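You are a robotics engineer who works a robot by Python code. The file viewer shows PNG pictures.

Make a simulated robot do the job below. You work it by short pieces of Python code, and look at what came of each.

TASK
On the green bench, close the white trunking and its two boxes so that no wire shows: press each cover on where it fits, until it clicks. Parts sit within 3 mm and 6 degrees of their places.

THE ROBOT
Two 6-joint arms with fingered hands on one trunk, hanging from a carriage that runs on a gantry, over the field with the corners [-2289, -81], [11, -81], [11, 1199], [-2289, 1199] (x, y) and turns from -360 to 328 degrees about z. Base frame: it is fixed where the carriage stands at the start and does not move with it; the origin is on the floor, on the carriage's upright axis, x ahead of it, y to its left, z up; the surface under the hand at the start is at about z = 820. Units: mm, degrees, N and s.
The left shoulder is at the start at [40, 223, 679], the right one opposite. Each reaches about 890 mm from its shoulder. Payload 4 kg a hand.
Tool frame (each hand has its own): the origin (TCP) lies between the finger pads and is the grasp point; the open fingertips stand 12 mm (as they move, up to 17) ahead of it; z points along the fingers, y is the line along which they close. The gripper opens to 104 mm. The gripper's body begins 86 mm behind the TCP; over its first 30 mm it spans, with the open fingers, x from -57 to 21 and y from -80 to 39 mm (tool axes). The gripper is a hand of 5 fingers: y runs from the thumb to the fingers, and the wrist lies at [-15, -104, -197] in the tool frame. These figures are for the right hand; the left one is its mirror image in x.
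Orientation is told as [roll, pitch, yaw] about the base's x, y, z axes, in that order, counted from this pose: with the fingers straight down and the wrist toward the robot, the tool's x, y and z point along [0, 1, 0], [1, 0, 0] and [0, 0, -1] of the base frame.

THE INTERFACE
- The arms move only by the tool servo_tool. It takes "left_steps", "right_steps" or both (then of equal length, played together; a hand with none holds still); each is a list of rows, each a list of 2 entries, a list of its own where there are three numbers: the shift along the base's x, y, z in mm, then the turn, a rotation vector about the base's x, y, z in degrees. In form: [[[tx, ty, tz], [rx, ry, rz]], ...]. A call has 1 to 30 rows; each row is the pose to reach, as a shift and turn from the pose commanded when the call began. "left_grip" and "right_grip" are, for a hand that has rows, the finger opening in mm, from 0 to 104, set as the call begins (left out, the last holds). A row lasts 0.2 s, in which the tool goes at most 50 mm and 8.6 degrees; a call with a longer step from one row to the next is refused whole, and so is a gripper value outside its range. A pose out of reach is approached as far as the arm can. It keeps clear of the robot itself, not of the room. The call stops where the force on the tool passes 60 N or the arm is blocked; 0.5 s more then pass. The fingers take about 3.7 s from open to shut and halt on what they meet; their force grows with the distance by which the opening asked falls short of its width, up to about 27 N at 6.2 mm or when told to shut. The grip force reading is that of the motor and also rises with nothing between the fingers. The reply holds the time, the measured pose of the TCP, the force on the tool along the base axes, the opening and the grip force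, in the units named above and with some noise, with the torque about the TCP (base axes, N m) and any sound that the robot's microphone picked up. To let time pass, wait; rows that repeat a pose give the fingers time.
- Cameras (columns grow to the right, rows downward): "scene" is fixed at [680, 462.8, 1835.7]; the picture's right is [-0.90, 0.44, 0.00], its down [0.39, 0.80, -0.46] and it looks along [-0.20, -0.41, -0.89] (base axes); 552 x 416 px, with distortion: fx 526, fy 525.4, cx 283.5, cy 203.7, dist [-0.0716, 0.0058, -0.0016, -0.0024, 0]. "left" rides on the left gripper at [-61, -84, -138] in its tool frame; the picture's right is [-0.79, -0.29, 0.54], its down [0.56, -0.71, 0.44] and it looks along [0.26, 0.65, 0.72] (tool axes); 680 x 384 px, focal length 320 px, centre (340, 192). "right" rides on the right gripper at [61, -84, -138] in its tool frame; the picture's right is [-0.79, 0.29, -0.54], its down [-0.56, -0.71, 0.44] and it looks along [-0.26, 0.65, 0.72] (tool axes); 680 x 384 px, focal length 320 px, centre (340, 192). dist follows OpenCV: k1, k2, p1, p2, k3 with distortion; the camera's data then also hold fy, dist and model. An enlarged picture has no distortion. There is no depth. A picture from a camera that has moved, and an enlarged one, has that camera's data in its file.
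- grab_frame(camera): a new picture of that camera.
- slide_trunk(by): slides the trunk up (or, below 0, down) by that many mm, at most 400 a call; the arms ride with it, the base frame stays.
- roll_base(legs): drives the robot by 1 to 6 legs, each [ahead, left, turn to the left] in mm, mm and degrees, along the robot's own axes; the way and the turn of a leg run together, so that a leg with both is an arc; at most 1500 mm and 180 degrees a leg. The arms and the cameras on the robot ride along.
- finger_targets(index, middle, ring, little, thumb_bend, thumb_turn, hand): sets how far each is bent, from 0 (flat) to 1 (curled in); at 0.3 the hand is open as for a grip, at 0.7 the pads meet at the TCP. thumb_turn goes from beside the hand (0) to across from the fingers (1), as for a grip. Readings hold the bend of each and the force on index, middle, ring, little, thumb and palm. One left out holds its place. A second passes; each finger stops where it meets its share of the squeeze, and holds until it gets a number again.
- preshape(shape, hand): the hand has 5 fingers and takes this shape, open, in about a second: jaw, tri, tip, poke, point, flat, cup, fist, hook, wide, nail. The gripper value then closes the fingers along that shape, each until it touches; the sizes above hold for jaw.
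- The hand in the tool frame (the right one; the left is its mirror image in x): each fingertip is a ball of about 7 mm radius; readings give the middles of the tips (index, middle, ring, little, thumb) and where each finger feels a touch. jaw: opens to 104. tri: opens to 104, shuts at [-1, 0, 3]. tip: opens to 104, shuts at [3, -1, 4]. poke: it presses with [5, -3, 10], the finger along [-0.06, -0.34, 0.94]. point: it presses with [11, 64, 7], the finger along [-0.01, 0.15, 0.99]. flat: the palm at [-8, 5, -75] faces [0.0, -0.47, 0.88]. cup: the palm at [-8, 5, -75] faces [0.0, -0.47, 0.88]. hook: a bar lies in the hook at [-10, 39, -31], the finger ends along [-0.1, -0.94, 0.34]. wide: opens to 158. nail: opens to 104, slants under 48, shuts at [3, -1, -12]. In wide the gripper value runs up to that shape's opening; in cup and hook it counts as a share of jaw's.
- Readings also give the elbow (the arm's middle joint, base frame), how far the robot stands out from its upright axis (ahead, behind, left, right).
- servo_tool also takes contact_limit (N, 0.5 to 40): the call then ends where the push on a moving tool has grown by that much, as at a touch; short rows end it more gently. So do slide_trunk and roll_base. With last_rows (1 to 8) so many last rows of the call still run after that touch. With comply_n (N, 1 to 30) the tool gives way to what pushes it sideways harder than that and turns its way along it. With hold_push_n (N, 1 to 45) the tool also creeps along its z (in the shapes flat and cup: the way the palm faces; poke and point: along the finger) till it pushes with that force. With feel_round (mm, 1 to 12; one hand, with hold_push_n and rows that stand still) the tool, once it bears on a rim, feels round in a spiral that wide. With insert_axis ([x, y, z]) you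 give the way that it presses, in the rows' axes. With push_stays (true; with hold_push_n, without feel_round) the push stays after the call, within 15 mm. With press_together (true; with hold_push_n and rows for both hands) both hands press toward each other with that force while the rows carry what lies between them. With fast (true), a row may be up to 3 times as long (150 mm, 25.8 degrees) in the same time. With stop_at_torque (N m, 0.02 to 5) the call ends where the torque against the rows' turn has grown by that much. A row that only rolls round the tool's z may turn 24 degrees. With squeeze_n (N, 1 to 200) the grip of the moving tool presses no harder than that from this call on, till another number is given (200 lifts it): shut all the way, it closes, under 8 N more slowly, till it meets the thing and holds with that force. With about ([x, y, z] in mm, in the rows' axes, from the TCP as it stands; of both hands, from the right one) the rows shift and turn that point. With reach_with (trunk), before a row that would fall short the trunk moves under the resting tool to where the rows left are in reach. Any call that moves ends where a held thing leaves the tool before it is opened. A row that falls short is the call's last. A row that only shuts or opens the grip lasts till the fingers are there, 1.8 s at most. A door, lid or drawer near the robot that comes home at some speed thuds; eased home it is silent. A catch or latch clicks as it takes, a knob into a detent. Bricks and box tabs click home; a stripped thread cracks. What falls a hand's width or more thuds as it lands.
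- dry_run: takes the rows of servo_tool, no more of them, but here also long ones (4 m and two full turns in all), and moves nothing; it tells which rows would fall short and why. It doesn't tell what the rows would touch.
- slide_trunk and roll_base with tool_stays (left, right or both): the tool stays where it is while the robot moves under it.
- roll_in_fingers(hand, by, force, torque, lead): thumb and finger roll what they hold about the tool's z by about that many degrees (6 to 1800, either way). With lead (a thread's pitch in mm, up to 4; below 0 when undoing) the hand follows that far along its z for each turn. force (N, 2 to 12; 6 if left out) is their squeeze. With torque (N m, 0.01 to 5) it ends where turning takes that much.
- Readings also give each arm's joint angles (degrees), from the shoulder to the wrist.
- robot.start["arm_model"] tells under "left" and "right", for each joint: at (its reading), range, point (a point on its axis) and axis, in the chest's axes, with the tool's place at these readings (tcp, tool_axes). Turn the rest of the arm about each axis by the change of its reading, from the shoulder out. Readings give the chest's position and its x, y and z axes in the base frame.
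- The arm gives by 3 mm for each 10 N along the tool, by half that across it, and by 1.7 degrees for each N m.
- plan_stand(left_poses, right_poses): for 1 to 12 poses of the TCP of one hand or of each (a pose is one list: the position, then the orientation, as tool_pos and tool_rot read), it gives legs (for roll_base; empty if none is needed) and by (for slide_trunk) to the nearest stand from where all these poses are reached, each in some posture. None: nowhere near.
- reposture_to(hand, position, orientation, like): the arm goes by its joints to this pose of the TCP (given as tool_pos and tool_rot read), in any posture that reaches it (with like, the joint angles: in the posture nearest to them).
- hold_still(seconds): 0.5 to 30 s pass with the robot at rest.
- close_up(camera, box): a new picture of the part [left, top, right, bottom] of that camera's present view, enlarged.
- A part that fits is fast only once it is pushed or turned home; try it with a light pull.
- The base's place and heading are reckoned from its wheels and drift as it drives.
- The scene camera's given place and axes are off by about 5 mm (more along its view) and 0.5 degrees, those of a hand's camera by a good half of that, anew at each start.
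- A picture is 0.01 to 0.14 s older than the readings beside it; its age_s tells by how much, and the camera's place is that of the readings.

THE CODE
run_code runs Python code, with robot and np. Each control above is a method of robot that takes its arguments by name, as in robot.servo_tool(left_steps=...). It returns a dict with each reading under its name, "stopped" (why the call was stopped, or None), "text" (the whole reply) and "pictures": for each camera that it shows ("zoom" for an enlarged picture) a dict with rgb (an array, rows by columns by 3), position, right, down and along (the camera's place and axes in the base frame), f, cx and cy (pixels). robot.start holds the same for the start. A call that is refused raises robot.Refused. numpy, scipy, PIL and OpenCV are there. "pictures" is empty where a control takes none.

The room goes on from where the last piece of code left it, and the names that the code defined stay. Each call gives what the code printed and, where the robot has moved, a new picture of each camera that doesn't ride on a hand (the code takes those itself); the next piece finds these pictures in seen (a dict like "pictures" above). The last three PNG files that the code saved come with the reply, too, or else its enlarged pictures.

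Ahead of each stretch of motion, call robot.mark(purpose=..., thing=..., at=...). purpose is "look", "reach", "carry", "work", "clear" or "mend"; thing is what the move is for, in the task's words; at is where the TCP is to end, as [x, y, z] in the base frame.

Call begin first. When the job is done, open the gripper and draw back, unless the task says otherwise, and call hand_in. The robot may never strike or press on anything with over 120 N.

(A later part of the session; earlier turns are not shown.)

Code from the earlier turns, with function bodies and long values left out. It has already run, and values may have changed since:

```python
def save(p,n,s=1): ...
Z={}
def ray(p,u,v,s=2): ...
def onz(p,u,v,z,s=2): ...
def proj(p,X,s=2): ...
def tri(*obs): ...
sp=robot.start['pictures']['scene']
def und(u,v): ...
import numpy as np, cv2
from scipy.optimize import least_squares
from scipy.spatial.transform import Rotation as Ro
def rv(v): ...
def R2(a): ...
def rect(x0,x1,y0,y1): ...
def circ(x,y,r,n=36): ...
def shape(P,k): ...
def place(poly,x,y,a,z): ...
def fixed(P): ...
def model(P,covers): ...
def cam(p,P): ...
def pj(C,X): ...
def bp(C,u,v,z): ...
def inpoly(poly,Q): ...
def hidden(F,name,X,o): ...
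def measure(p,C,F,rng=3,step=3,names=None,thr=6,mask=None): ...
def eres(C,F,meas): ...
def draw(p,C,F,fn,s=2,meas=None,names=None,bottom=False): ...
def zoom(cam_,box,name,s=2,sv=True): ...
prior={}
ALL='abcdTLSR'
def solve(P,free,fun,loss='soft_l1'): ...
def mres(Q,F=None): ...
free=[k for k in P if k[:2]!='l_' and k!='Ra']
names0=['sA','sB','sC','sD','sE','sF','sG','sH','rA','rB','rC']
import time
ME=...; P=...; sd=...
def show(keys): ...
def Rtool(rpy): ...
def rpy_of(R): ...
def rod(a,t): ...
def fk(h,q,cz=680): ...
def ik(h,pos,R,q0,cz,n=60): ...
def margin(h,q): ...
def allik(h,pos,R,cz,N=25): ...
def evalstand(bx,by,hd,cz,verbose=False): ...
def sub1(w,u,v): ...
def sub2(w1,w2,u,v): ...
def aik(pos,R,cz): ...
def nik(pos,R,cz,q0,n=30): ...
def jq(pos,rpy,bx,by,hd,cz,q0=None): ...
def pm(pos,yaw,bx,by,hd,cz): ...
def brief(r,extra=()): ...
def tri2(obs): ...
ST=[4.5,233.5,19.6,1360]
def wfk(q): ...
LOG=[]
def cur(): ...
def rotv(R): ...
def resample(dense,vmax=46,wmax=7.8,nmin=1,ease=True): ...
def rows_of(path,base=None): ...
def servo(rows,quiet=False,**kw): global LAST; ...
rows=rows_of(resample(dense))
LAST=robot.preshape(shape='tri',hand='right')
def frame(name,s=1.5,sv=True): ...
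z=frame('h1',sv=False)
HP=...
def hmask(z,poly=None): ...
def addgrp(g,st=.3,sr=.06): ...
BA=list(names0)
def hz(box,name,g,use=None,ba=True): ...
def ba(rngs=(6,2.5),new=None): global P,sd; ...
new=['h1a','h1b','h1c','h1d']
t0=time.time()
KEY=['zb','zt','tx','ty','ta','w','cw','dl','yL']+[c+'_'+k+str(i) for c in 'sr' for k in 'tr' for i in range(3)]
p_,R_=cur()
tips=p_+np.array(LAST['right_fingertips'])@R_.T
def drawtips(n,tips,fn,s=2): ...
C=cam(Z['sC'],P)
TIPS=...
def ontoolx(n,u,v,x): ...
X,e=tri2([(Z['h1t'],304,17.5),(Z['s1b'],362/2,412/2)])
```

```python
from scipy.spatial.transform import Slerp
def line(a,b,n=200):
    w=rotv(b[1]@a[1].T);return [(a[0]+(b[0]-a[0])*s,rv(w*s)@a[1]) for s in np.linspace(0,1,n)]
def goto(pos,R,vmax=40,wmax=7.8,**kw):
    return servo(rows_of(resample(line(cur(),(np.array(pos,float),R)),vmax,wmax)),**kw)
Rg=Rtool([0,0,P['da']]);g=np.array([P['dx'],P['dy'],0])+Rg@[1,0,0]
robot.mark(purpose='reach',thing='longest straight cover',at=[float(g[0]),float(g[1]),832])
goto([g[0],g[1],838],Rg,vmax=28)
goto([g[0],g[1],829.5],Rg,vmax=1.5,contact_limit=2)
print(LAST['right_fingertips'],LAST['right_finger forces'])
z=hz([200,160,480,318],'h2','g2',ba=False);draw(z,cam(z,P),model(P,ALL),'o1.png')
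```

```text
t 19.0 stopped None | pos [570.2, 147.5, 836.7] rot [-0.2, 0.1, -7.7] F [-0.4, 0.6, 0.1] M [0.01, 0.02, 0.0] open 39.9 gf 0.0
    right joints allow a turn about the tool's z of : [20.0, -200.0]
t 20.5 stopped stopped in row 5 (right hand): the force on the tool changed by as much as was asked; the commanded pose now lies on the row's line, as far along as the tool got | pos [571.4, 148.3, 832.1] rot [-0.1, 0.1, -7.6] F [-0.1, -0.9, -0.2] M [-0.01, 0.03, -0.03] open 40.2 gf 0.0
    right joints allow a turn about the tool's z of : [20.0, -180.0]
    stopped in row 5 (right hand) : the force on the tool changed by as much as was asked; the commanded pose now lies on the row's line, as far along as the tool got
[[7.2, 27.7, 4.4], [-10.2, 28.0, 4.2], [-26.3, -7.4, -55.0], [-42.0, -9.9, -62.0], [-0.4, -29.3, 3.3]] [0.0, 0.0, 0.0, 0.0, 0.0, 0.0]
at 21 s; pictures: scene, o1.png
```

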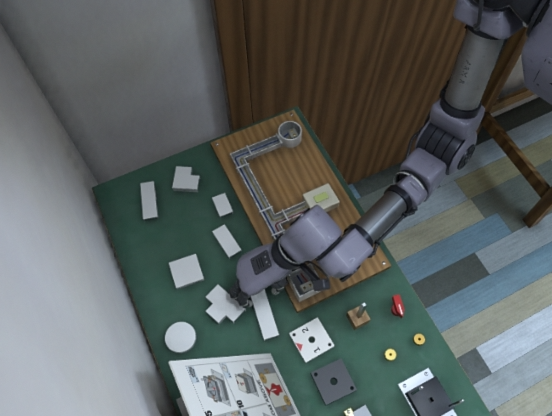

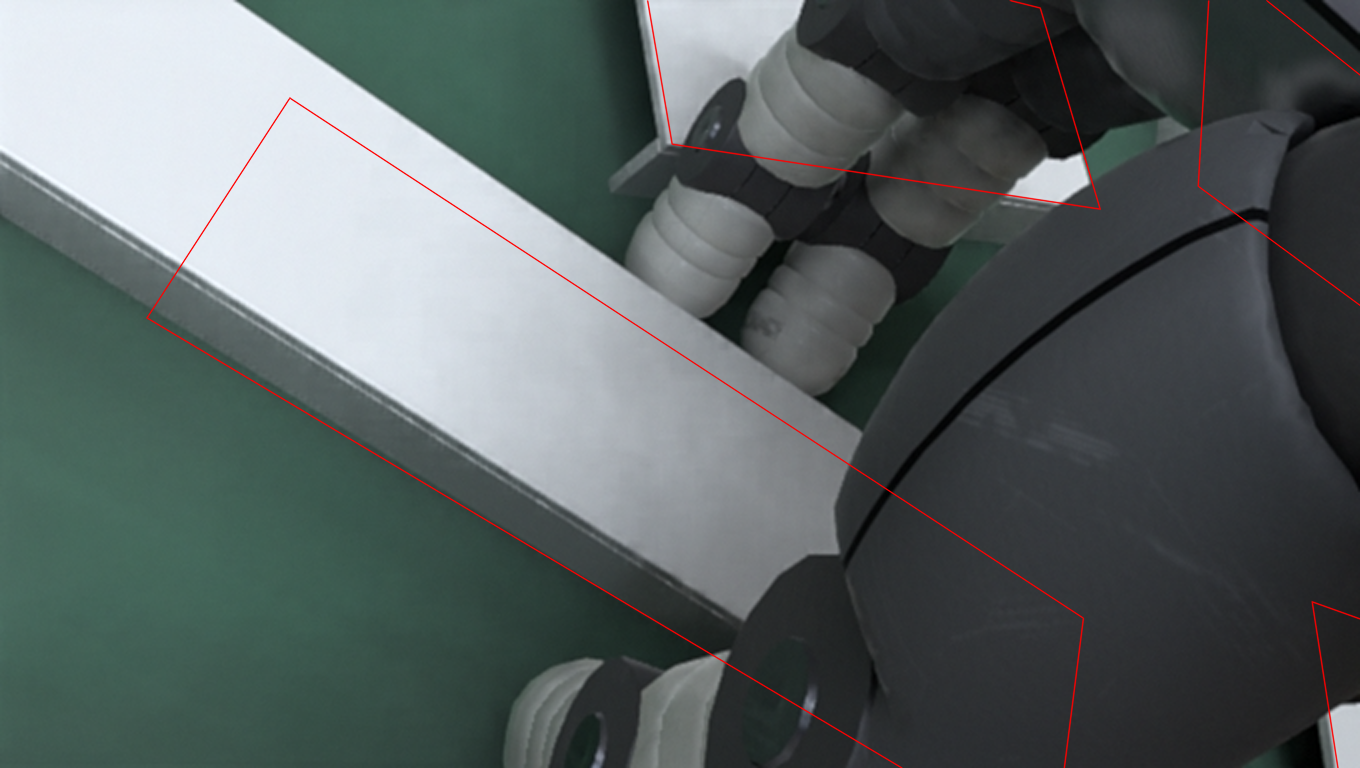

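```python
z=zoom('scene',[195,255,315,345],'s2',sv=False);draw(z,cam(z,P),model(P,ALL),'o1.png')
z=frame('h2f',sv=False);draw(z,cam(z,P),model(P,ALL),'o2.png')
print(LOG[-2]['text']);print(LOG[-1]['text'])
```

```text
t: 19.0
left_tool_pos: [163.9, 888.4, 1557.6]
left_tool_rot: [0.0, 0.0, 19.5]
left_wrist_force: [0.4, -0.1, 0.1]
left_wrist_torque: [0.03, 0.0, 0.0]
left_opening: 103.6
left_grasp_force: 0.1
left_shape: jaw
left_bend: [0.3, 0.3, 0.3, 0.3, 0.3, 0.98]
left_finger forces: [0.1, 0.1, 0.0, 0.1, 0.0, 0.0]
left_fingertips: [[-10.7, 58.0, 3.1], [10.7, 59.4, 3.5], [30.9, 59.3, -0.1], [54.7, 55.1, -17.9], [0.3, -59.6, 2.5]]
left_joint angles: [11.8, 128.5, 0.0, 59.1, -45.2, 85.6, 156.2]
left_elbow: [-138.8, 705.7, 1577.6]
right_tool_pos: [570.2, 147.5, 836.7]
right_tool_rot: [-0.2, 0.1, -7.7]
right_wrist_force: [-0.4, 0.6, 0.1]
right_wrist_torque: [0.01, 0.02, 0.0]
right_opening: 39.9
right_grasp_force: 0.0
right_shape: tri
right_bend: [0.54, 0.54, 0.95, 0.96, 0.55, 1.0]
right_finger forces: [0.1, 0.0, 0.0, 0.0, 0.0, 0.0]
right_fingertips: [[7.2, 27.7, 4.4], [-10.2, 28.0, 4.2], [-26.3, -7.4, -55.0], [-42.0, -9.9, -62.0], [-0.4, -29.3, 3.3]]
right_joint angles: [4.7, -7.2, 0.0, 89.5, -25.6, -61.9, 31.5]
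right_elbow: [155.2, 93.8, 1021.6]
right joints allow a turn about the tool's z of: [20.0, -200.0]
trunk travel left (down, up): [-692.0, 108.0]
robot x, y, heading: [6.2, 234.9, 19.5]
stands out: [562.0, 94.0, 681.0, 336.0]
chest position: [3.5, 231.6, 1360.2]
chest axes: [[0.9419, 0.3359, -0.0001], [-0.3359, 0.9419, 0.0], [0.0001, 0.0, 1.0]]
t: 20.5
left_tool_pos: [164.0, 888.4, 1557.6]
left_tool_rot: [0.0, 0.0, 19.5]
left_wrist_force: [0.1, -1.3, 0.2]
left_wrist_torque: [0.02, 0.0, 0.01]
left_opening: 103.6
left_grasp_force: 0.1
left_shape: jaw
left_bend: [0.3, 0.3, 0.3, 0.3, 0.3, 0.98]
left_finger forces: [0.0, 0.0, 0.1, 0.0, 0.1, 0.1]
left_fingertips: [[-10.7, 58.0, 3.1], [10.7, 59.4, 3.5], [30.9, 59.3, -0.1], [54.7, 55.1, -17.9], [0.3, -59.6, 2.5]]
left_joint angles: [11.8, 128.5, 0.0, 59.1, -45.2, 85.6, 156.2]
left_elbow: [-138.8, 705.7, 1577.6]
right_tool_pos: [571.4, 148.3, 832.1]
right_tool_rot: [-0.1, 0.1, -7.6]
right_wrist_force: [-0.1, -0.9, -0.2]
right_wrist_torque: [-0.01, 0.03, -0.03]
right_opening: 40.2
right_grasp_force: 0.0
right_shape: tri
right_bend: [0.54, 0.54, 0.95, 0.96, 0.55, 1.0]
right_finger forces: [0.0, 0.0, 0.0, 0.0, 0.0, 0.0]
right_fingertips: [[7.2, 27.7, 4.4], [-10.2, 28.0, 4.2], [-26.3, -7.4, -55.0], [-42.0, -9.9, -62.0], [-0.4, -29.3, 3.3]]
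right_joint angles: [4.6, -7.2, 0.0, 88.9, -25.7, -61.1, 31.7]
right_elbow: [156.4, 96.8, 1019.3]
right joints allow a turn about the tool's z of: [20.0, -180.0]
trunk travel left (down, up): [-692.0, 108.0]
robot x, y, heading: [6.2, 234.9, 19.5]
stands out: [562.0, 94.0, 681.0, 335.0]
chest position: [3.6, 231.5, 1360.2]
chest axes: [[0.9419, 0.3359, 0.0], [-0.3359, 0.9419, -0.0001], [0.0, 0.0, 1.0]]
stopped in row 5 (right hand): the force on the tool changed by as much as was asked; the commanded pose now lies on the row's line, as far along as the tool got
at 21 s; pictures: o1.png, o2.png
```

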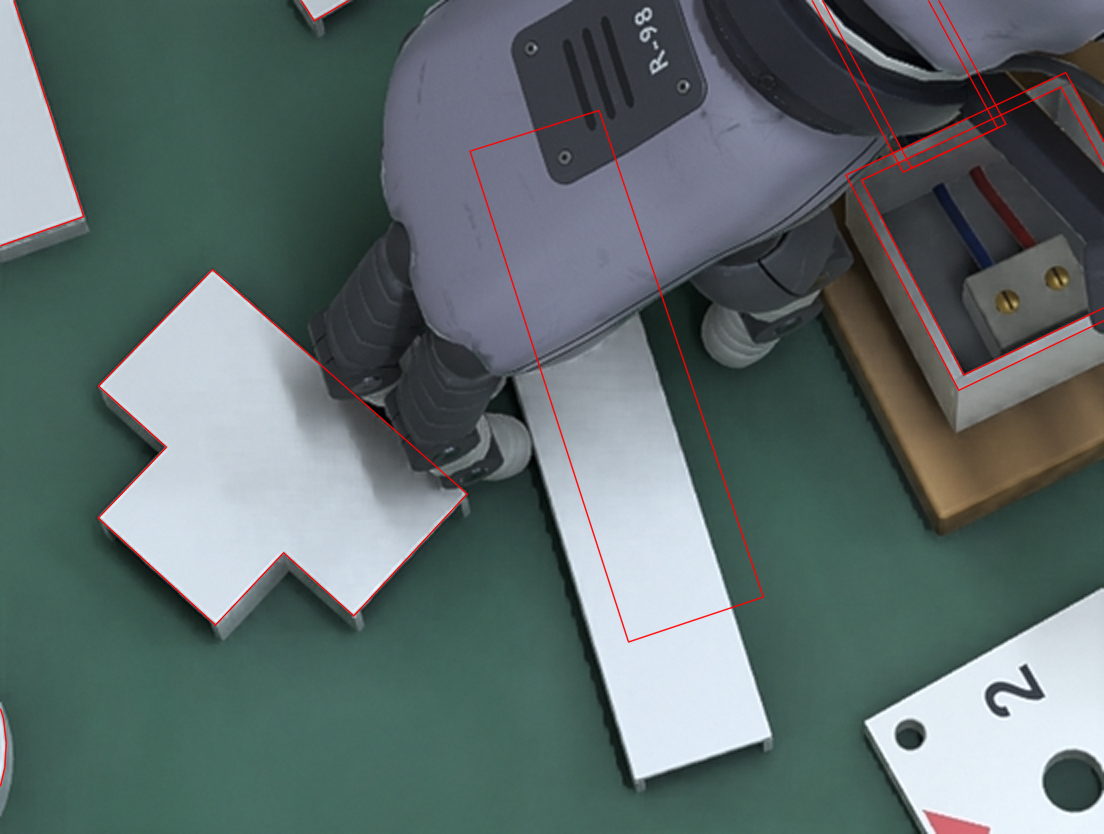

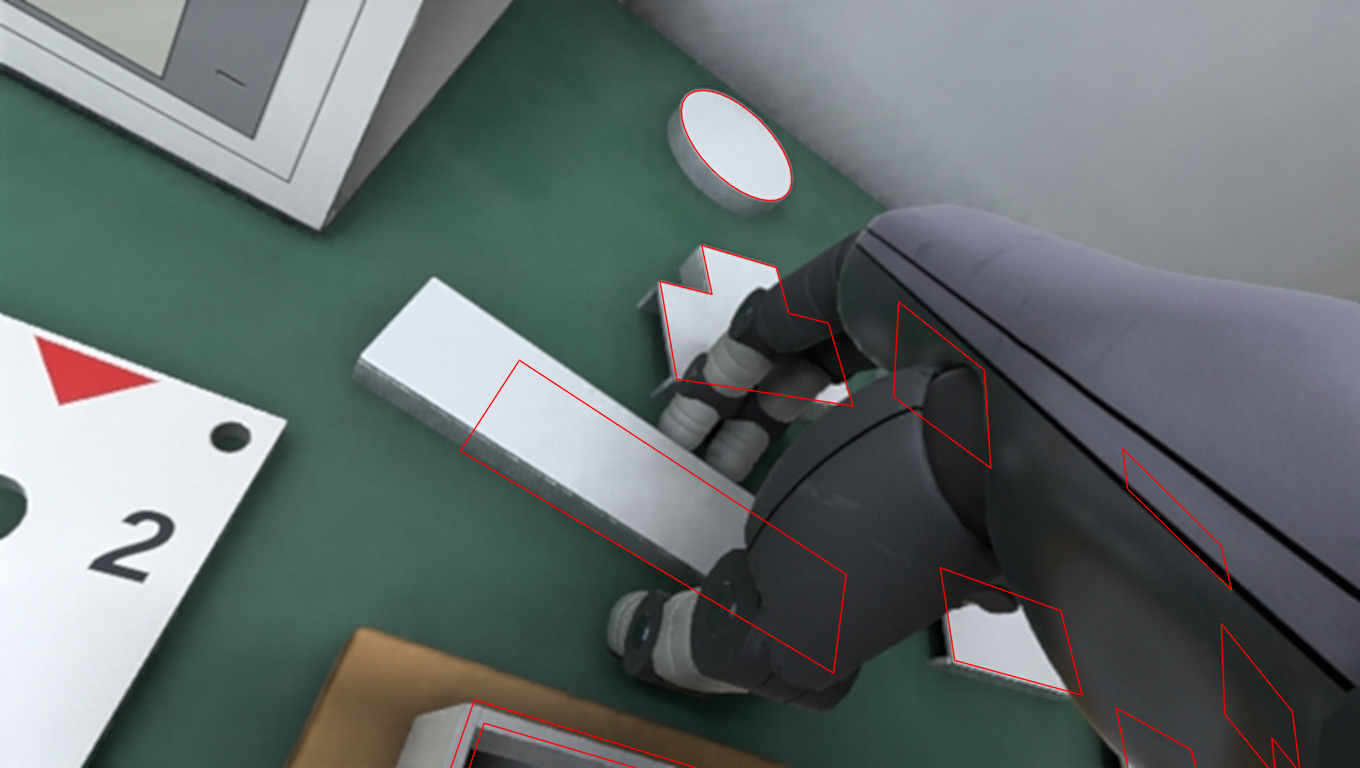

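```python
notd=[k for k in model(P,ALL) if k!='d']
hz([290,35,450,125],'h2a','g2',notd);hz([290,115,450,205],'h2b','g2',notd);hz([190,294,350,384],'h2c','g2',notd);hz([440,280,600,370],'h2d','g2',notd)
new=['h2a','h2b','h2c','h2d'];ba(new=new)
show(KEY+[k for k in free if k[:2]=='g2'])
C=cam(Z['s2'],P);zt_=P['zb']+P['ch'];a=bp(C,634/2,781/2,zt_);b=bp(C,772/2,737/2,zt_);print(a,b)
C=cam(Z['h2f'],P);print(bp(C,433/2,277/2,zt_),bp(C,359/2,357/2,zt_))
p_,R_=cur();print(R_.T@(a-p_),R_.T@(b-p_),'T corner',R_.T@(model(P,ALL)['T'][0][0]-p_))
```

```text
{'sA': 0.08, 'sB': 0.07, 'sC': 0.05, 'sD': 0.1, 'sE': 0.08, 'sF': 0.17, 'sG': 0.08, 'sH': 0.16, 'rA': 0.09, 'rB': 0.11, 'rC': 0.14, 'h1a': 0.2, 'h1b': 0.21, 'h1c': 0.07, 'h1d': 0.2, 'h2a': 0.4, 'h2b': 0.12, 'h2c': 0.14, 'h2d': 0.09}
zb=820.72(0.83), zt=850.12(0.80), tx=484.18(0.66), ty=18.04(0.69), ta=0.04(0.20), w=25.11(0.07), cw=30.03(0.09), dl=115.92(0.33), yL=-181.09(0.51), s_t0=3.48(1.29), s_t1=-3.68(0.76), s_t2=0.29(2.86), s_r0=0.60(0.03), s_r1=-0.07(0.09), s_r2=-0.12(0.17), r_t0=-1.38(0.37), r_t1=-0.97(0.52), r_t2=0.05(0.95), r_r0=0.09(0.11), r_r1=-0.10(0.10), r_r2=0.15(0.14), g2_t0=0.34(0.21), g2_r0=-0.00(0.05), g2_t1=-0.41(0.22), g2_r1=0.03(0.04), g2_t2=-0.04(0.26), g2_r2=0.04(0.04)
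[603.7 230.4 830.8] [573.9 234.8 830.8]
[603.2 231.  830.8] [573.5 235.4 830.8]
[85.6 21.1  1.1] [86.1 -9.   1.1] T corner [16.8 36.6 -1.9]
at 21 s; pictures: 048_zoom.png, 049_zoom.png, 050_zoom.png
```

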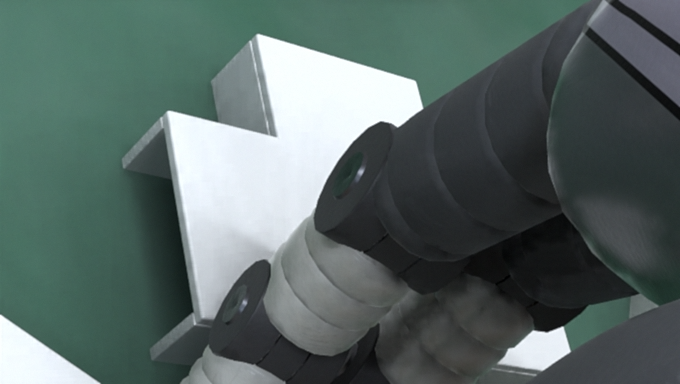

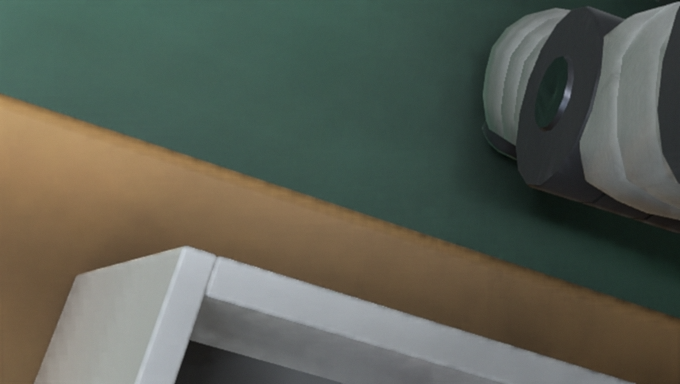

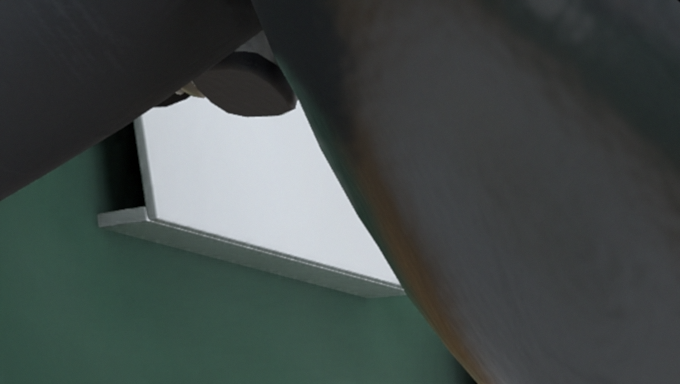

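```python
STILL=[[0,0,0],[0,0,0]]
servo([STILL],right_grip=0,squeeze_n=20)
print(LAST['right_fingertips'],LAST['right_finger forces'])
z=frame('h3f')
```

```text
t 22.0 stopped None | pos [571.4, 148.3, 832.0] rot [-0.1, 0.1, -7.6] F [0.0, -0.2, -0.7] M [0.02, -0.01, 0.0] open 23.4 gf 20.1
    left_mean force : [-0.02, 0.29, -0.09]
    right_mean force : [-0.1, 0.18, 0.37]
    right_touch : [[7.5, 16.1, 3.8], [-9.5, 14.8, 3.5], None, None, [-1.2, -14.0, 2.4]]
    right joints allow a turn about the tool's z of : [20.0, -180.0]
[[7.1, 20.3, 3.7], [-9.3, 20.0, 4.5], [-25.9, -6.8, -60.1], [-41.8, -9.3, -66.1], [0.0, -19.2, 2.8]] [9.1, 10.3, 0.0, 0.0, 19.4, 0.1]
at 22 s; pictures: scene, h3f.png
```

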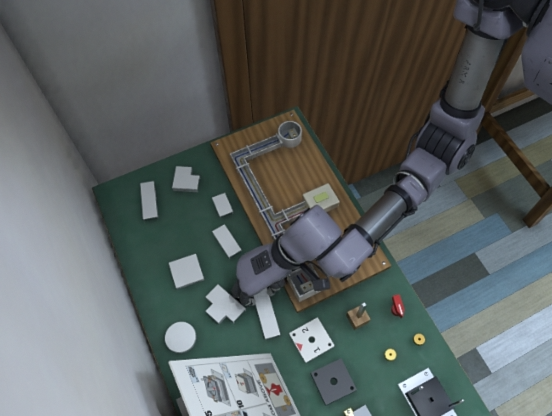

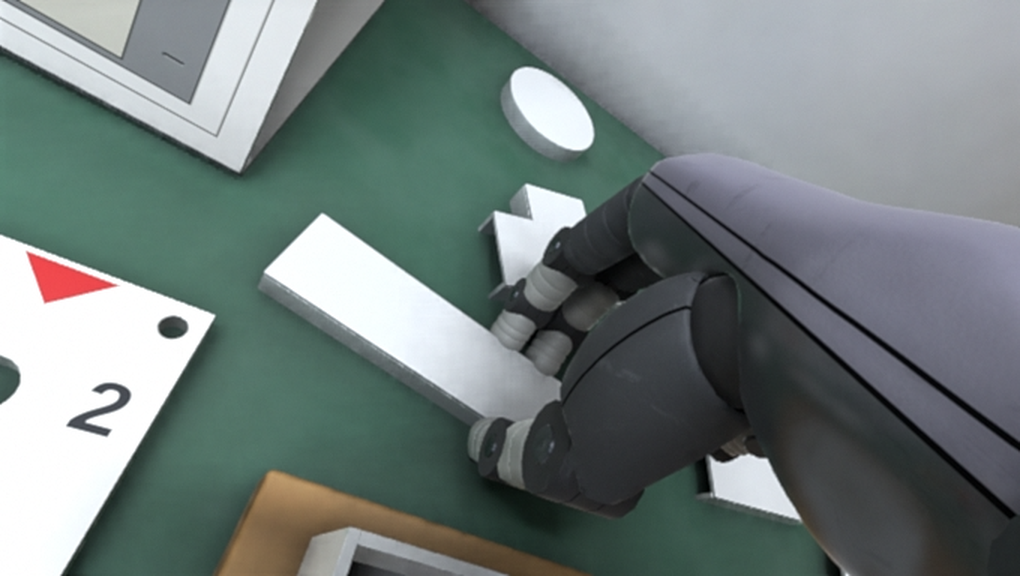

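```python
HPo=HP.copy()
HP=np.array([(1020,228),(860,195),(695,148),(645,165),(550,230),(526,268),(498,290),(485,330),(503,354),(523,357),(533,380),(556,382),(553,398),(525,410),(470,413),(460,445),(483,484),(560,507),(630,524),(672,492),(720,464),(762,464),(855,576),(1020,576)])/1.5
def Fheld(k,c,R):
    poly,h=shape(P,k);return {k:(np.c_[poly,np.zeros(len(poly))]@R.T+c,h,1,[])}
def fit_pose(k,c,R,pics,sig=(5,5,.3,.3,.3,5),rngs=(5,2,.8,.6),occ=None,verbose=True):
    x=np.zeros(6);sig=np.array(sig,float);Cs={n:cam(Z[n],P) for n in pics}
    for rg in rngs:
        F=dict(occ or {});F.update(Fheld(k,c+x[:3],rv(x[3:])@R))
        M={n:measure(Z[n],Cs[n],F,rng=max(2,rg*Z[n]['f']/np.linalg.norm(c-Cs[n][0])),step=2,names=[k]) for n in pics}
        def f(x):
            F=Fheld(k,c+x[:3],rv(x[3:])@R)
            r=np.concatenate([eres(Cs[n],F,M[n])/(.5 if Z[n]['cam']=='scene' else max(.5,Z[n]['f']/1200)) for n in pics])
            return np.r_[np.sign(r)*np.sqrt(np.log1p(r*r) if rg<1.5 else 2*(np.sqrt(1+r*r)-1)),x/sig]
        s=least_squares(f,x,method='lm');x=s.x
    sdv=np.sqrt(np.diag(np.linalg.inv(s.jac.T@s.jac)));c2=c+x[:3];R2_=rv(x[3:])@R;F=Fheld(k,c2,R2_)
    if verbose: print('fit',k,np.round(c2,2).tolist(),'rpy',np.round(Ro.from_matrix(R2_).as_euler('xyz',degrees=True),2).tolist(),'sd',np.round(sdv,2).tolist(),{n:(sum(len(m[1]) for m in M[n]),round(float(np.median(abs(eres(Cs[n],F,M[n])))),2)) for n in pics if M[n]})
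    return c2,R2_,M
def sbox(X,w=110):
    C=cam(sp,P);q=(np.array(X)-C[0])@C[1];x=q[:2]/q[2];r2=x@x;u=x*(1-.0716*r2)*sp['f']+C[3];h=w*416/552
    return [u[0]-w/2,u[1]-h/2,u[0]+w/2,u[1]+h/2]
hz([150,130,450,330],'h3',None,ba=False);zoom('scene',sbox([578,175,830]),'s3',sv=False)
c,Rc,M=fit_pose('d',np.array([577,176,P['zb']+P['ch']]),rv([0,0,-9]),['h3','s3'],sig=(5,5,1,2,2,5))
p_,R_=cur();HELD=(R_.T@(c-p_),R_.T@Rc);print(HELD[0])
for n,fn in (('h3','o1.png'),('s3','o2.png')): draw(Z[n],cam(Z[n],P),Fheld('d',c,Rc),fn,meas=M[n],bottom=True)
```

```text
fit d [576.13, 176.33, 830.66] rpy [0.16, 1.08, -9.86] sd [0.03, 0.04, 0.06, 0.11, 0.11, 0.05] {'h3': (88, 0.05), 's3': (98, 0.14)}
[28.4  1.   1.3]
at 22 s; pictures: o1.png, o2.png
```

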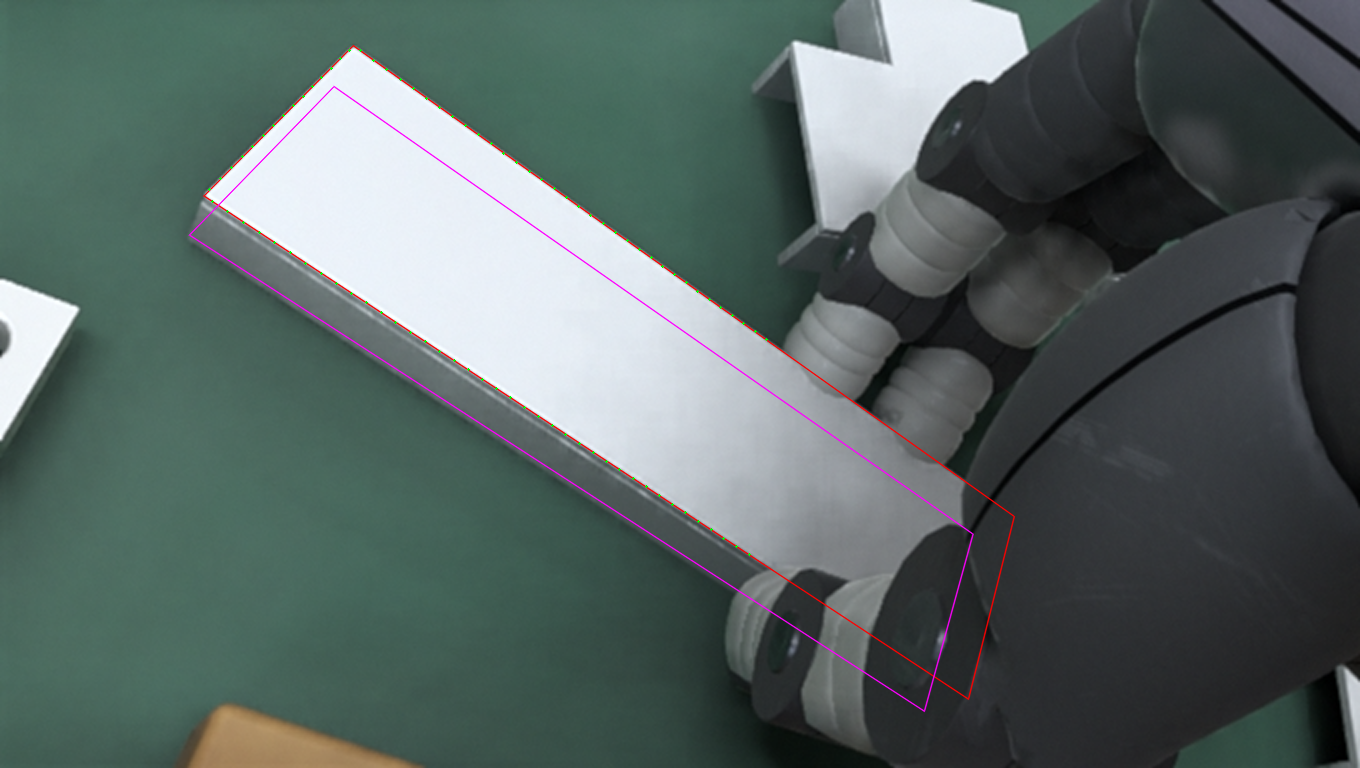

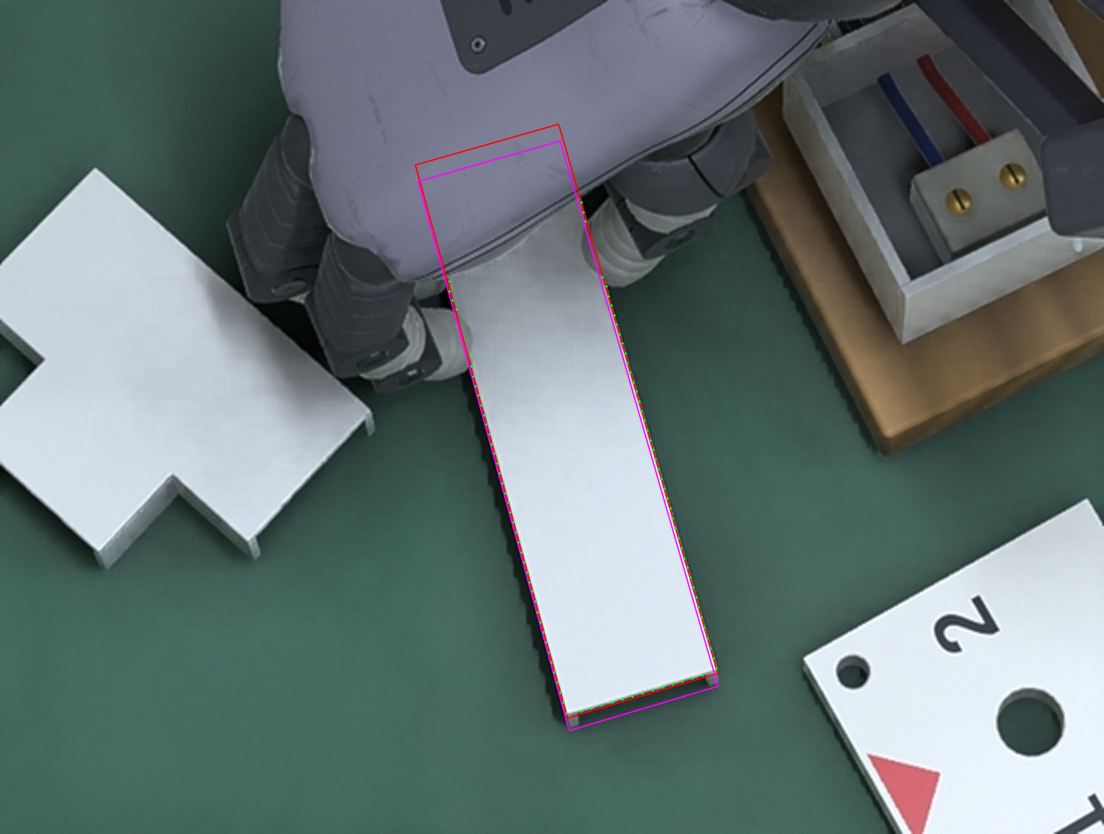

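```python
def seat(k,a=None):
    b=P['br']+1.5;yL=P['yL']
    loc={'d':(0,yL/2,0),'c':(0,(b+P['ysq']-P['sq']/2+.08)/2,0),'a':((-b+P['xs'])/2,0,90),'b':((-P['br']+P['xr'])/2,yL,90),'T':(0,0,0),'L':(0,yL,0),'S':(0,P['ysq'],0),'R':(P['xc'],yL,0)}[k]
    z={'T':P['zt']+4.3,'L':P['zt']+4.3,'S':P['zsq']+2,'R':P['zrd']+2}.get(k,P['zt']+2)
    return place(np.array([loc[:2]],float),P['tx'],P['ty'],P['ta'],z)[0],rv([0,0,P['ta']+(loc[2] if a is None else a)])
def tool_for(c,Rc):
    R=Rc@HELD[1].T;return c-R@HELD[0],R
def arc(a,b,ztop,via=(),rad=30,wtotal=None,rot_span=(0,1)):
    pts=[a[0],np.r_[a[0][:2],max(ztop,a[0][2])]]+[np.array(v,float) for v in via]+[np.r_[b[0][:2],max(ztop,b[0][2])],b[0]]
    pts=[p for i,p in enumerate(pts) if i==0 or np.linalg.norm(p-pts[i-1])>1e-6]
    out=[pts[0]]
    for i in range(1,len(pts)):
        if i==len(pts)-1: out+=list(np.linspace(out[-1],pts[i],150)[1:]);break
        u=pts[i-1]-pts[i];v=pts[i+1]-pts[i];lu=np.linalg.norm(u);lv=np.linalg.norm(v)
        A=pts[i]+u/lu*min(rad,lu*(.6 if i==1 else .5));B=pts[i]+v/lv*min(rad,lv*(.8 if i==len(pts)-2 else .5))
        out+=list(np.linspace(out[-1],A,300)[1:]);out+=[(1-t)**2*A+2*t*(1-t)*pts[i]+t*t*B for t in np.linspace(0,1,100)[1:]]
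    out=np.array(out);s=np.r_[0,np.cumsum(np.linalg.norm(np.diff(out[:,:2],axis=0),axis=1))];s=s/s[-1]
    s=np.clip((s-rot_span[0])/(rot_span[1]-rot_span[0]),0,1)
    w=rotv(b[1]@a[1].T)
    return [(p,rv(w*t)@a[1]) for p,t in zip(out,s)]
def check(path):
    q=np.array(LAST['right_joint angles']);worst=(999,);ymin=999
    for p,R in path:
        o=jq(p,rpy_of(R),*ST,q)
        if o is None: print('IK fail',p);continue
        q=o[0];worst=min(worst,margin('right',q));ymin=min(ymin,o[1][1],o[2][1])
    print('rows',len(path),'margin',worst,'ymin',round(ymin),'qend',q,'|',robot.dry_run(right_steps=rows_of(path)[:30])['text'].split('\n')[0])
cs,Rs=seat('d');tp,tR=tool_for(cs+[0,0,15],Rs);print(cs,tp,rpy_of(tR))
path=resample(arc(cur(),(tp,tR),888),vmax=36);check(path);print(np.array([p for p,_ in path]))
robot.mark(purpose='carry',thing='longest straight cover',at=[float(x) for x in tp-[0,0,15]])
servo(rows_of(path))
z=frame('h4f',sv=False);p_,R_=cur();F=fixed(P);F.update(Fheld('d',p_+R_@HELD[0],R_@HELD[1]));draw(z,cam(z,P),F,'o1.png')
z=zoom('scene',sbox(cs,130),'s4',sv=False);draw(z,cam(z,P),F,'o2.png')
```

```text
[484.2 -72.5 852.1] [ 484.4 -100.9  868.5] [-0.3 -1.   2.3]
rows 10 margin (np.float64(15.628497898727158), 1) ymin -249 qend [-35.9  48.2   0.  113.1   8.  -43.   53.4] | every row is in reach
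[[ 571.4  148.3  849.8]
 [ 568.1  138.9  882.6]
 [ 556.8  106.5  888. ]
 [ 545.1   73.   888. ]
 [ 533.4   39.5  888. ]
 [ 521.7    6.   888. ]
 [ 509.8  -28.2  888. ]
 [ 498.1  -61.7  888. ]
 [ 486.6  -94.5  883.7]
 [ 484.4 -100.9  868.5]]
t 24.5 stopped None | pos [486.7, -100.4, 870.9] rot [-0.1, -1.1, 2.1] F [-0.6, 0.3, 0.0] M [0.01, 0.01, -0.02] open 22.8 gf 20.0
    right_touch : [[6.8, 16.7, 4.3], [-10.4, 14.8, 4.6], None, None, [-0.5, -14.1, 3.0]]
    right joints allow a turn about the tool's z of : [100.0, -40.0]
at 25 s; pictures: scene, o1.png, o2.png
```

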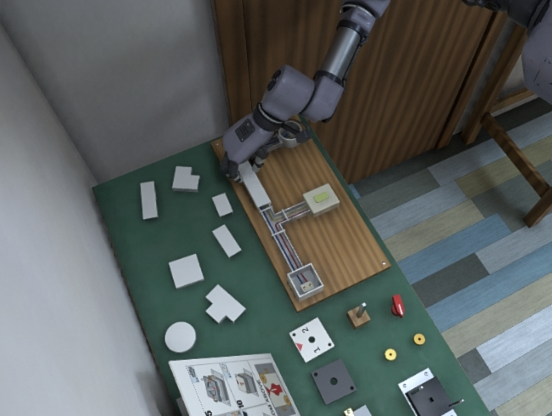

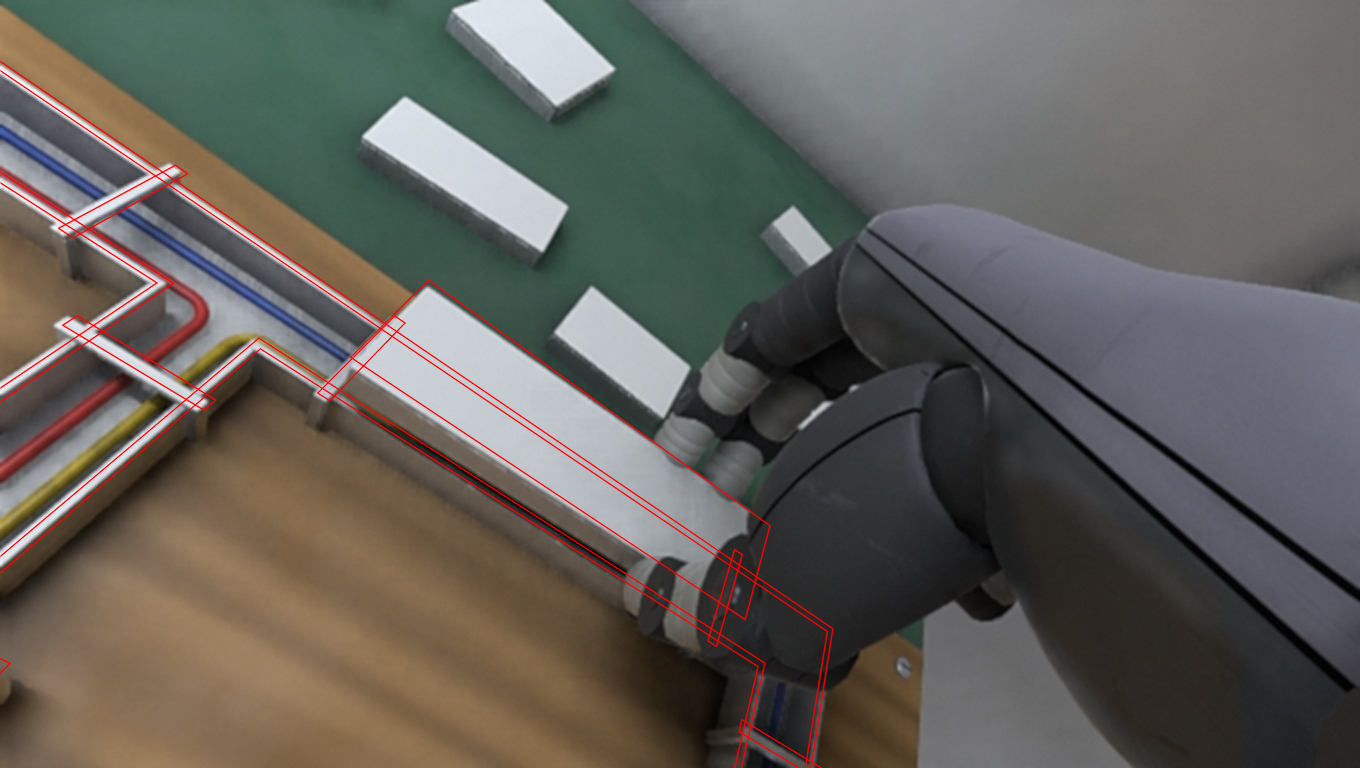

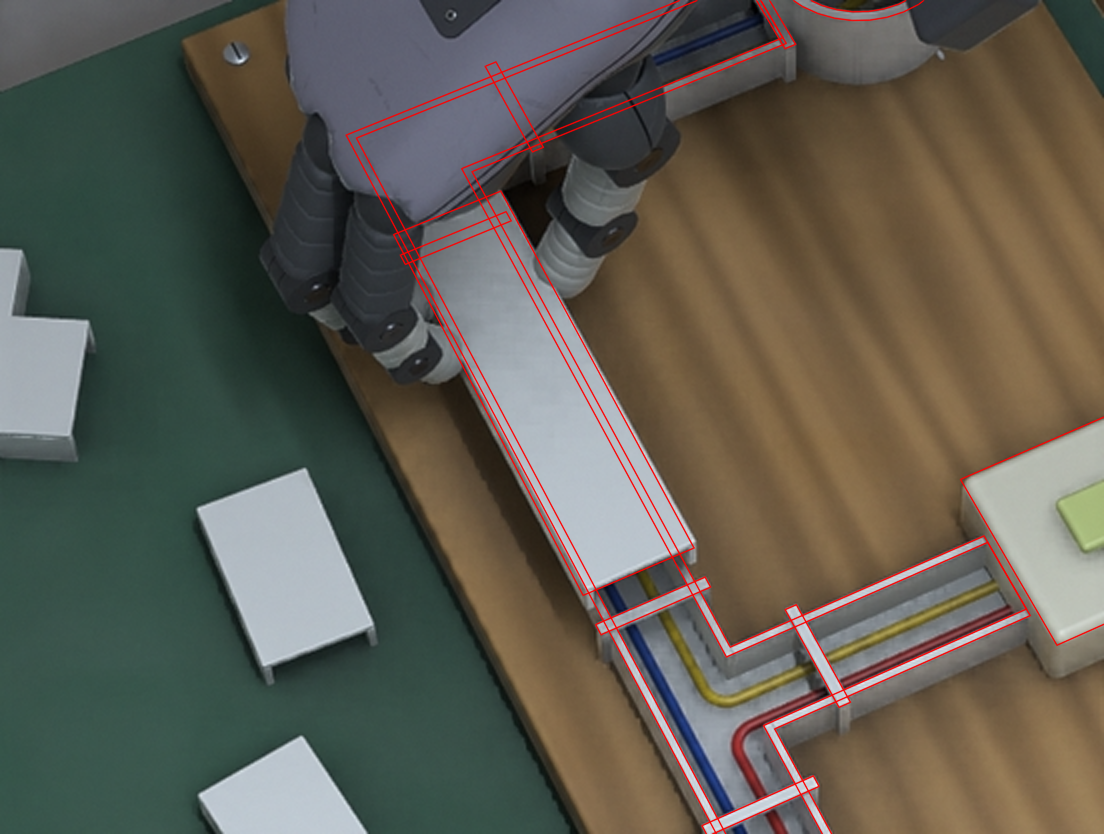

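```python
LOOSE=list('abcTLSR');PLACED={}
for g in ('g1','g2'): addgrp(g,.8,.15)
def world():
    F=model(P,LOOSE)
    for k,(c_,R__) in PLACED.items(): F.update(Fheld(k,c_,R__))
    return F
NS=[10]
def fit_grp(g,pics,F,names,rngs=(2.0,1.2,.6)):
    addg=[g+'_%s%d'%(a,i) for a in 'tr' for i in range(3)]
    for k_ in addg: P.setdefault(k_,0)
    sig=np.array([1.2]*3+[.25]*3);x=np.array([P[k_] for k_ in addg],float)
    for rg in rngs:
        M={n:measure(Z[n],cam(Z[n],P),F,rng=max(2,rg*Z[n]['f']/190),names=names) for n in pics}
        def f(x):
            Q=dict(P);Q.update(zip(addg,x))
            r=np.concatenate([eres(cam(Z[n],Q),F,M[n])/max(.5,Z[n]['f']/1200) for n in pics])
            return np.r_[np.sign(r)*np.sqrt(np.log1p(r*r) if rg<1 else 2*(np.sqrt(1+r*r)-1)),x/sig]
        x=least_squares(f,x,method='lm').x;P.update(zip(addg,x))
    print('grp',np.round(x,2).tolist(),{n:(sum(len(m[1]) for m in M[n]),round(float(np.median(abs(eres(cam(Z[n],P),F,M[n])))),2)) for n in pics if M[n]})
    return x
def survey(k,a=None,box=(170,135,450,340),fitg=True,sig=(3,3,1.5,1.5,1.5,2),pic=True,sw=110):
    global HELD,SV
    NS[0]+=1;g='q%d'%NS[0];p_,R_=cur()
    tiles=[]
    for i,b in enumerate([[0,0,340,192],[0,192,340,384],[300,192,640,384],[300,0,640,192]]):
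        hz(b,g+'_%d'%i,g,ba=False);tiles.append(g+'_%d'%i)
    hz(box,g+'h',g,ba=False)
    c=p_+R_@HELD[0];Rc=R_@HELD[1];zoom('scene',sbox(c,sw),g+'s',sv=False)
    F=world();names=list(F);F.update(Fheld(k,c,Rc))
    if 'GX' in globals():
        for k_,v in zip([g+'_%s%d'%(a_,i) for a_ in 'tr' for i in range(3)],GX): P[k_]=v
    x=fit_grp(g,tiles,F,names);globals()['GX']=x
    o=cam(Z[g+'h'],P)[0]-x[:3];G=rv(x[3:]);pt=o+x[:3]+G@(p_-o);Rt=G@R_
    c,Rc,M=fit_pose(k,pt+Rt@HELD[0],Rt@HELD[1],[g+'h',g+'s'],sig=sig,rngs=(3,1.5,.7,.6),occ=world())
    H2=(Rt.T@(c-pt),Rt.T@Rc);print('in hand',np.round(H2[0],2).tolist(),'slip',np.round(H2[0]-HELD[0],2).tolist(),np.round(rotv(H2[1]@HELD[1].T),2).tolist(),'tcp true-read',np.round(pt-p_,2).tolist());HELD=H2
    cs,Rs=seat(k,a);SV=dict(c=c,R=Rc,cs=cs,Rs=Rs,pt=pt,g=g,tiles=tiles,names=names)
    print('ERR pos',np.round(c-cs,2).tolist(),'rot',np.round(rotv(Rc@Rs.T),2).tolist())
    F=world();F.update(Fheld(k,c,Rc))
    draw(Z[g+'h'],cam(Z[g+'h'],P),F,'o1.png',meas=M[g+'h'],s=1.5);draw(Z[g+'s'],cam(Z[g+'s'],P),F,'o2.png',meas=M[g+'s'],names=[k],s=1.5)
    return SV
survey('d');
```

```text
grp [1.62, -0.41, -1.6, 0.06, -0.03, 0.03] {'q11_0': (301, 0.14), 'q11_1': (75, 0.13), 'q11_2': (39, 0.13), 'q11_3': (50, 0.14)}
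fit d [486.1, -73.5, 870.13] rpy [-0.28, 0.38, 0.43] sd [0.02, 0.04, 0.04, 0.08, 0.11, 0.04] {'q11h': (87, 0.05), 'q11s': (109, 0.21)}
in hand [27.19, -1.31, -0.88] slip [-1.22, -2.29, -2.17] [0.56, -0.51, -0.56] tcp true-read [1.74, -0.23, -1.6]
ERR pos [1.86, -0.99, 18.02] rot [-0.28, 0.38, 0.39]
at 25 s; pictures: o1.png, o2.png
```

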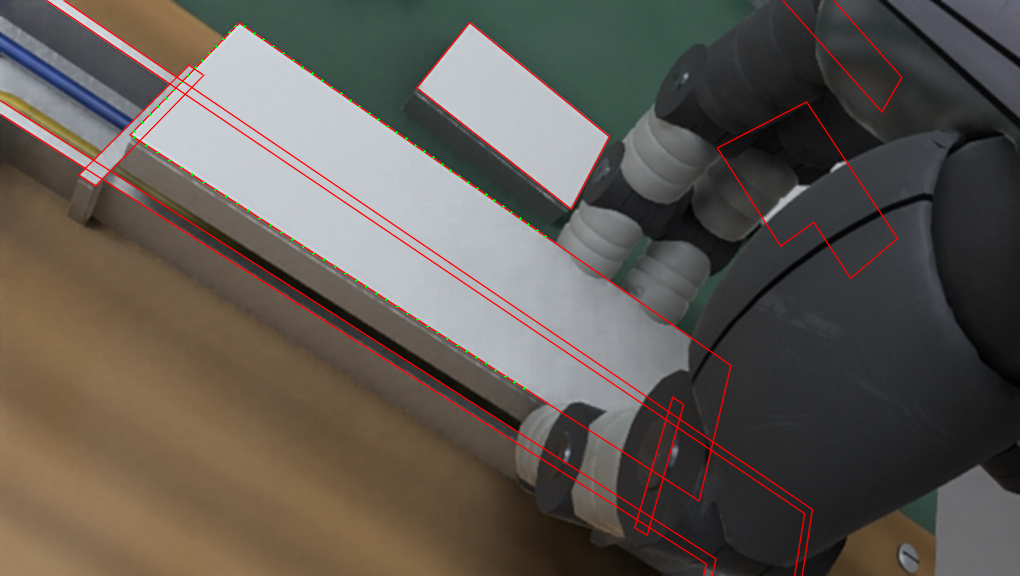

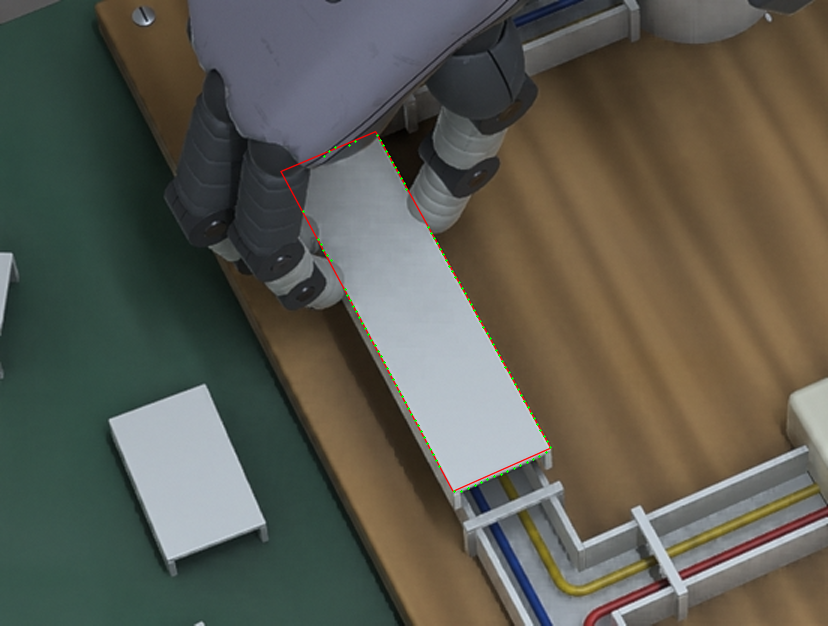

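```python
def refresh():
    global LAST
    r=robot.grab_frame(camera='right')
    if 'right_tool_pos' in r: LAST=r
    return r
r=refresh();print(r.keys());print(r['text'][:300]);z=r['pictures']['right'];print(z['position'],Z['h4f']['position'],Z['q11h']['position'])
def camtool(z,L):
    R=Rtool(L['right_tool_rot']);return np.round(R.T@(z['position']-L['right_tool_pos']),2).tolist()
print(camtool(robot.start['pictures']['right'],robot.start),camtool(Z['h1'],LOG[0]),camtool(Z['h2'],LOG[2]),camtool(Z['h3'],LOG[3]),camtool(Z['h4f'],LOG[4]))
```

```text
dict_keys(['stopped', 'text', 'taken', 'pictures'])
taken
[ 395.1  -42.8 1007.2] [ 395.1  -42.8 1007.2] [ 395.1  -42.8 1007.2]
[60.6, -84.24, -136.75] [60.75, -83.76, -136.8] [61.57, -85.97, -137.06] [61.55, -86.07, -136.96] [60.68, -86.79, -138.1]
at 25 s; pictures: none, as the robot has not moved
```

```python
def Mcam(z):
    M=np.stack([z['right'],z['down'],z['along']],1).astype(float);u,_,vt=np.linalg.svd(M);return u@vt
M0=Rtool(robot.start['right_tool_rot']).T@Mcam(robot.start['pictures']['right'])
for n,L in (('h1',LOG[0]),('h2',LOG[2]),('h3',LOG[3]),('h4f',LOG[4])):
    R=Rtool(L['right_tool_rot']);print(n,np.round(rotv(Mcam(Z[n])@(R@M0).T),2).tolist(),'fk-read',wfk(np.array(L['right_joint angles']))[0]-L['right_tool_pos'])
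addgrp('g1',.2,.05);addgrp('g2',3,.4);addgrp('q11',3,.4);addgrp('g0',3,.4)
Z['h1t']['grp']='g1'
F=world();F.update(Fheld('d',SV['c'],SV['R']))
def add_ba(SV):
    F=world();F.update(Fheld(SV.get('k','d'),SV['c'],SV['R']))
    for n in SV['tiles']:
        ME[n]=measure(Z[n],cam(Z[n],P),F,rng=2,names=[m for m in SV['names'] if m not in PLACED])
        if n not in BA: BA.append(n)
add_ba(SV)
ba(rngs=(2.5,),new=['h1a','h1b','h1c','h1d','h2a','h2b','h2c','h2d'])
show(KEY+['bh','br','ch','fh','Sh','zsq']+[k for k in free if k[0] in 'gq'])
for n,g,L in (('h1a','g1',LOG[0]),('h2a','g2',LOG[2]),('q11h','q11',LOG[4])):
    R=Rtool(L['right_tool_rot']);C=cam(Z[n],P);print(g,np.round(R.T@(C[0]-L['right_tool_pos']),2).tolist(),np.round(rotv(R.T@C[1]@M0.T),2).tolist(),np.round(C[1].T@(L['right_tool_pos']-C[0]),2).tolist())
```

```text
h1 [0.09, 0.16, -0.03] fk-read [1.1 1.1 0.5]
h2 [0.11, -0.07, -0.19] fk-read [0.3 1.2 1.4]
h3 [0.11, -0.09, -0.18] fk-read [0.6 1.4 1.7]
h4f [-0.03, 0.12, -0.03] fk-read [-0.4  0.7 -0. ]
{'sA': 0.08, 'sB': 0.08, 'sC': 0.05, 'sD': 0.1, 'sE': 0.08, 'sF': 0.16, 'sG': 0.08, 'sH': 0.15, 'rA': 0.09, 'rB': 0.12, 'rC': 0.12, 'h1a': 0.21, 'h1b': 0.2, 'h1c': 0.1, 'h1d': 0.2, 'h2a': 0.34, 'h2b': 0.15, 'h2c': 0.11, 'h2d': 0.08, 'q11_0': 0.11, 'q11_1': 0.14, 'q11_2': 0.12, 'q11_3': 0.1}
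zb=821.09(0.88), zt=850.41(0.80), tx=484.13(0.75), ty=18.08(0.84), ta=-0.02(0.20), w=25.09(0.11), cw=30.03(0.14), dl=115.88(0.53), yL=-181.07(0.82), s_t0=3.50(1.30), s_t1=-3.78(0.85), s_t2=0.35(4.35), s_r0=0.60(0.03), s_r1=-0.07(0.10), s_r2=-0.06(0.18), r_t0=-1.67(0.42), r_t1=-1.09(0.55), r_t2=-0.44(1.06), r_r0=0.07(0.12), r_r1=-0.02(0.10), r_r2=0.24(0.15), bh=1.97(0.03), br=30.51(0.14), ch=10.13(0.18), fh=13.20(0.19), Sh=9.59(0.18), zsq=865.30(0.78), g0_t0=-0.21(1.08), g0_r0=0.02(0.05), g0_t1=-0.72(1.33), g0_r1=0.00(0.06), g0_t2=-0.12(0.65), g0_r2=0.02(0.05), g1_t0=-0.01(0.20), g1_r0=0.00(0.05), g1_t1=0.03(0.20), g1_r1=-0.00(0.05), g1_t2=0.00(0.20), g1_r2=-0.01(0.05), g2_t0=0.75(0.23), g2_r0=0.05(0.07), g2_t1=-1.08(0.29), g2_r1=0.10(0.07), g2_t2=0.19(0.46), g2_r2=0.11(0.05), q11_t0=1.79(0.97), q11_r0=0.04(0.05), q11_t1=-0.62(1.16), q11_r1=-0.01(0.06), q11_t2=-1.59(0.33), q11_r2=0.07(0.05)
g1 [62.82, -83.76, -136.69] [0.06, 0.26, 0.15] [0.05, 35.53, 168.48]
g2 [62.63, -85.07, -137.13] [-0.05, 0.35, 0.2] [0.04, 34.95, 169.54]
q11 [62.03, -85.06, -136.36] [0.01, 0.21, 0.08] [-0.17, 34.23, 168.83]
at 25 s; pictures: none, as the robot has not moved
```

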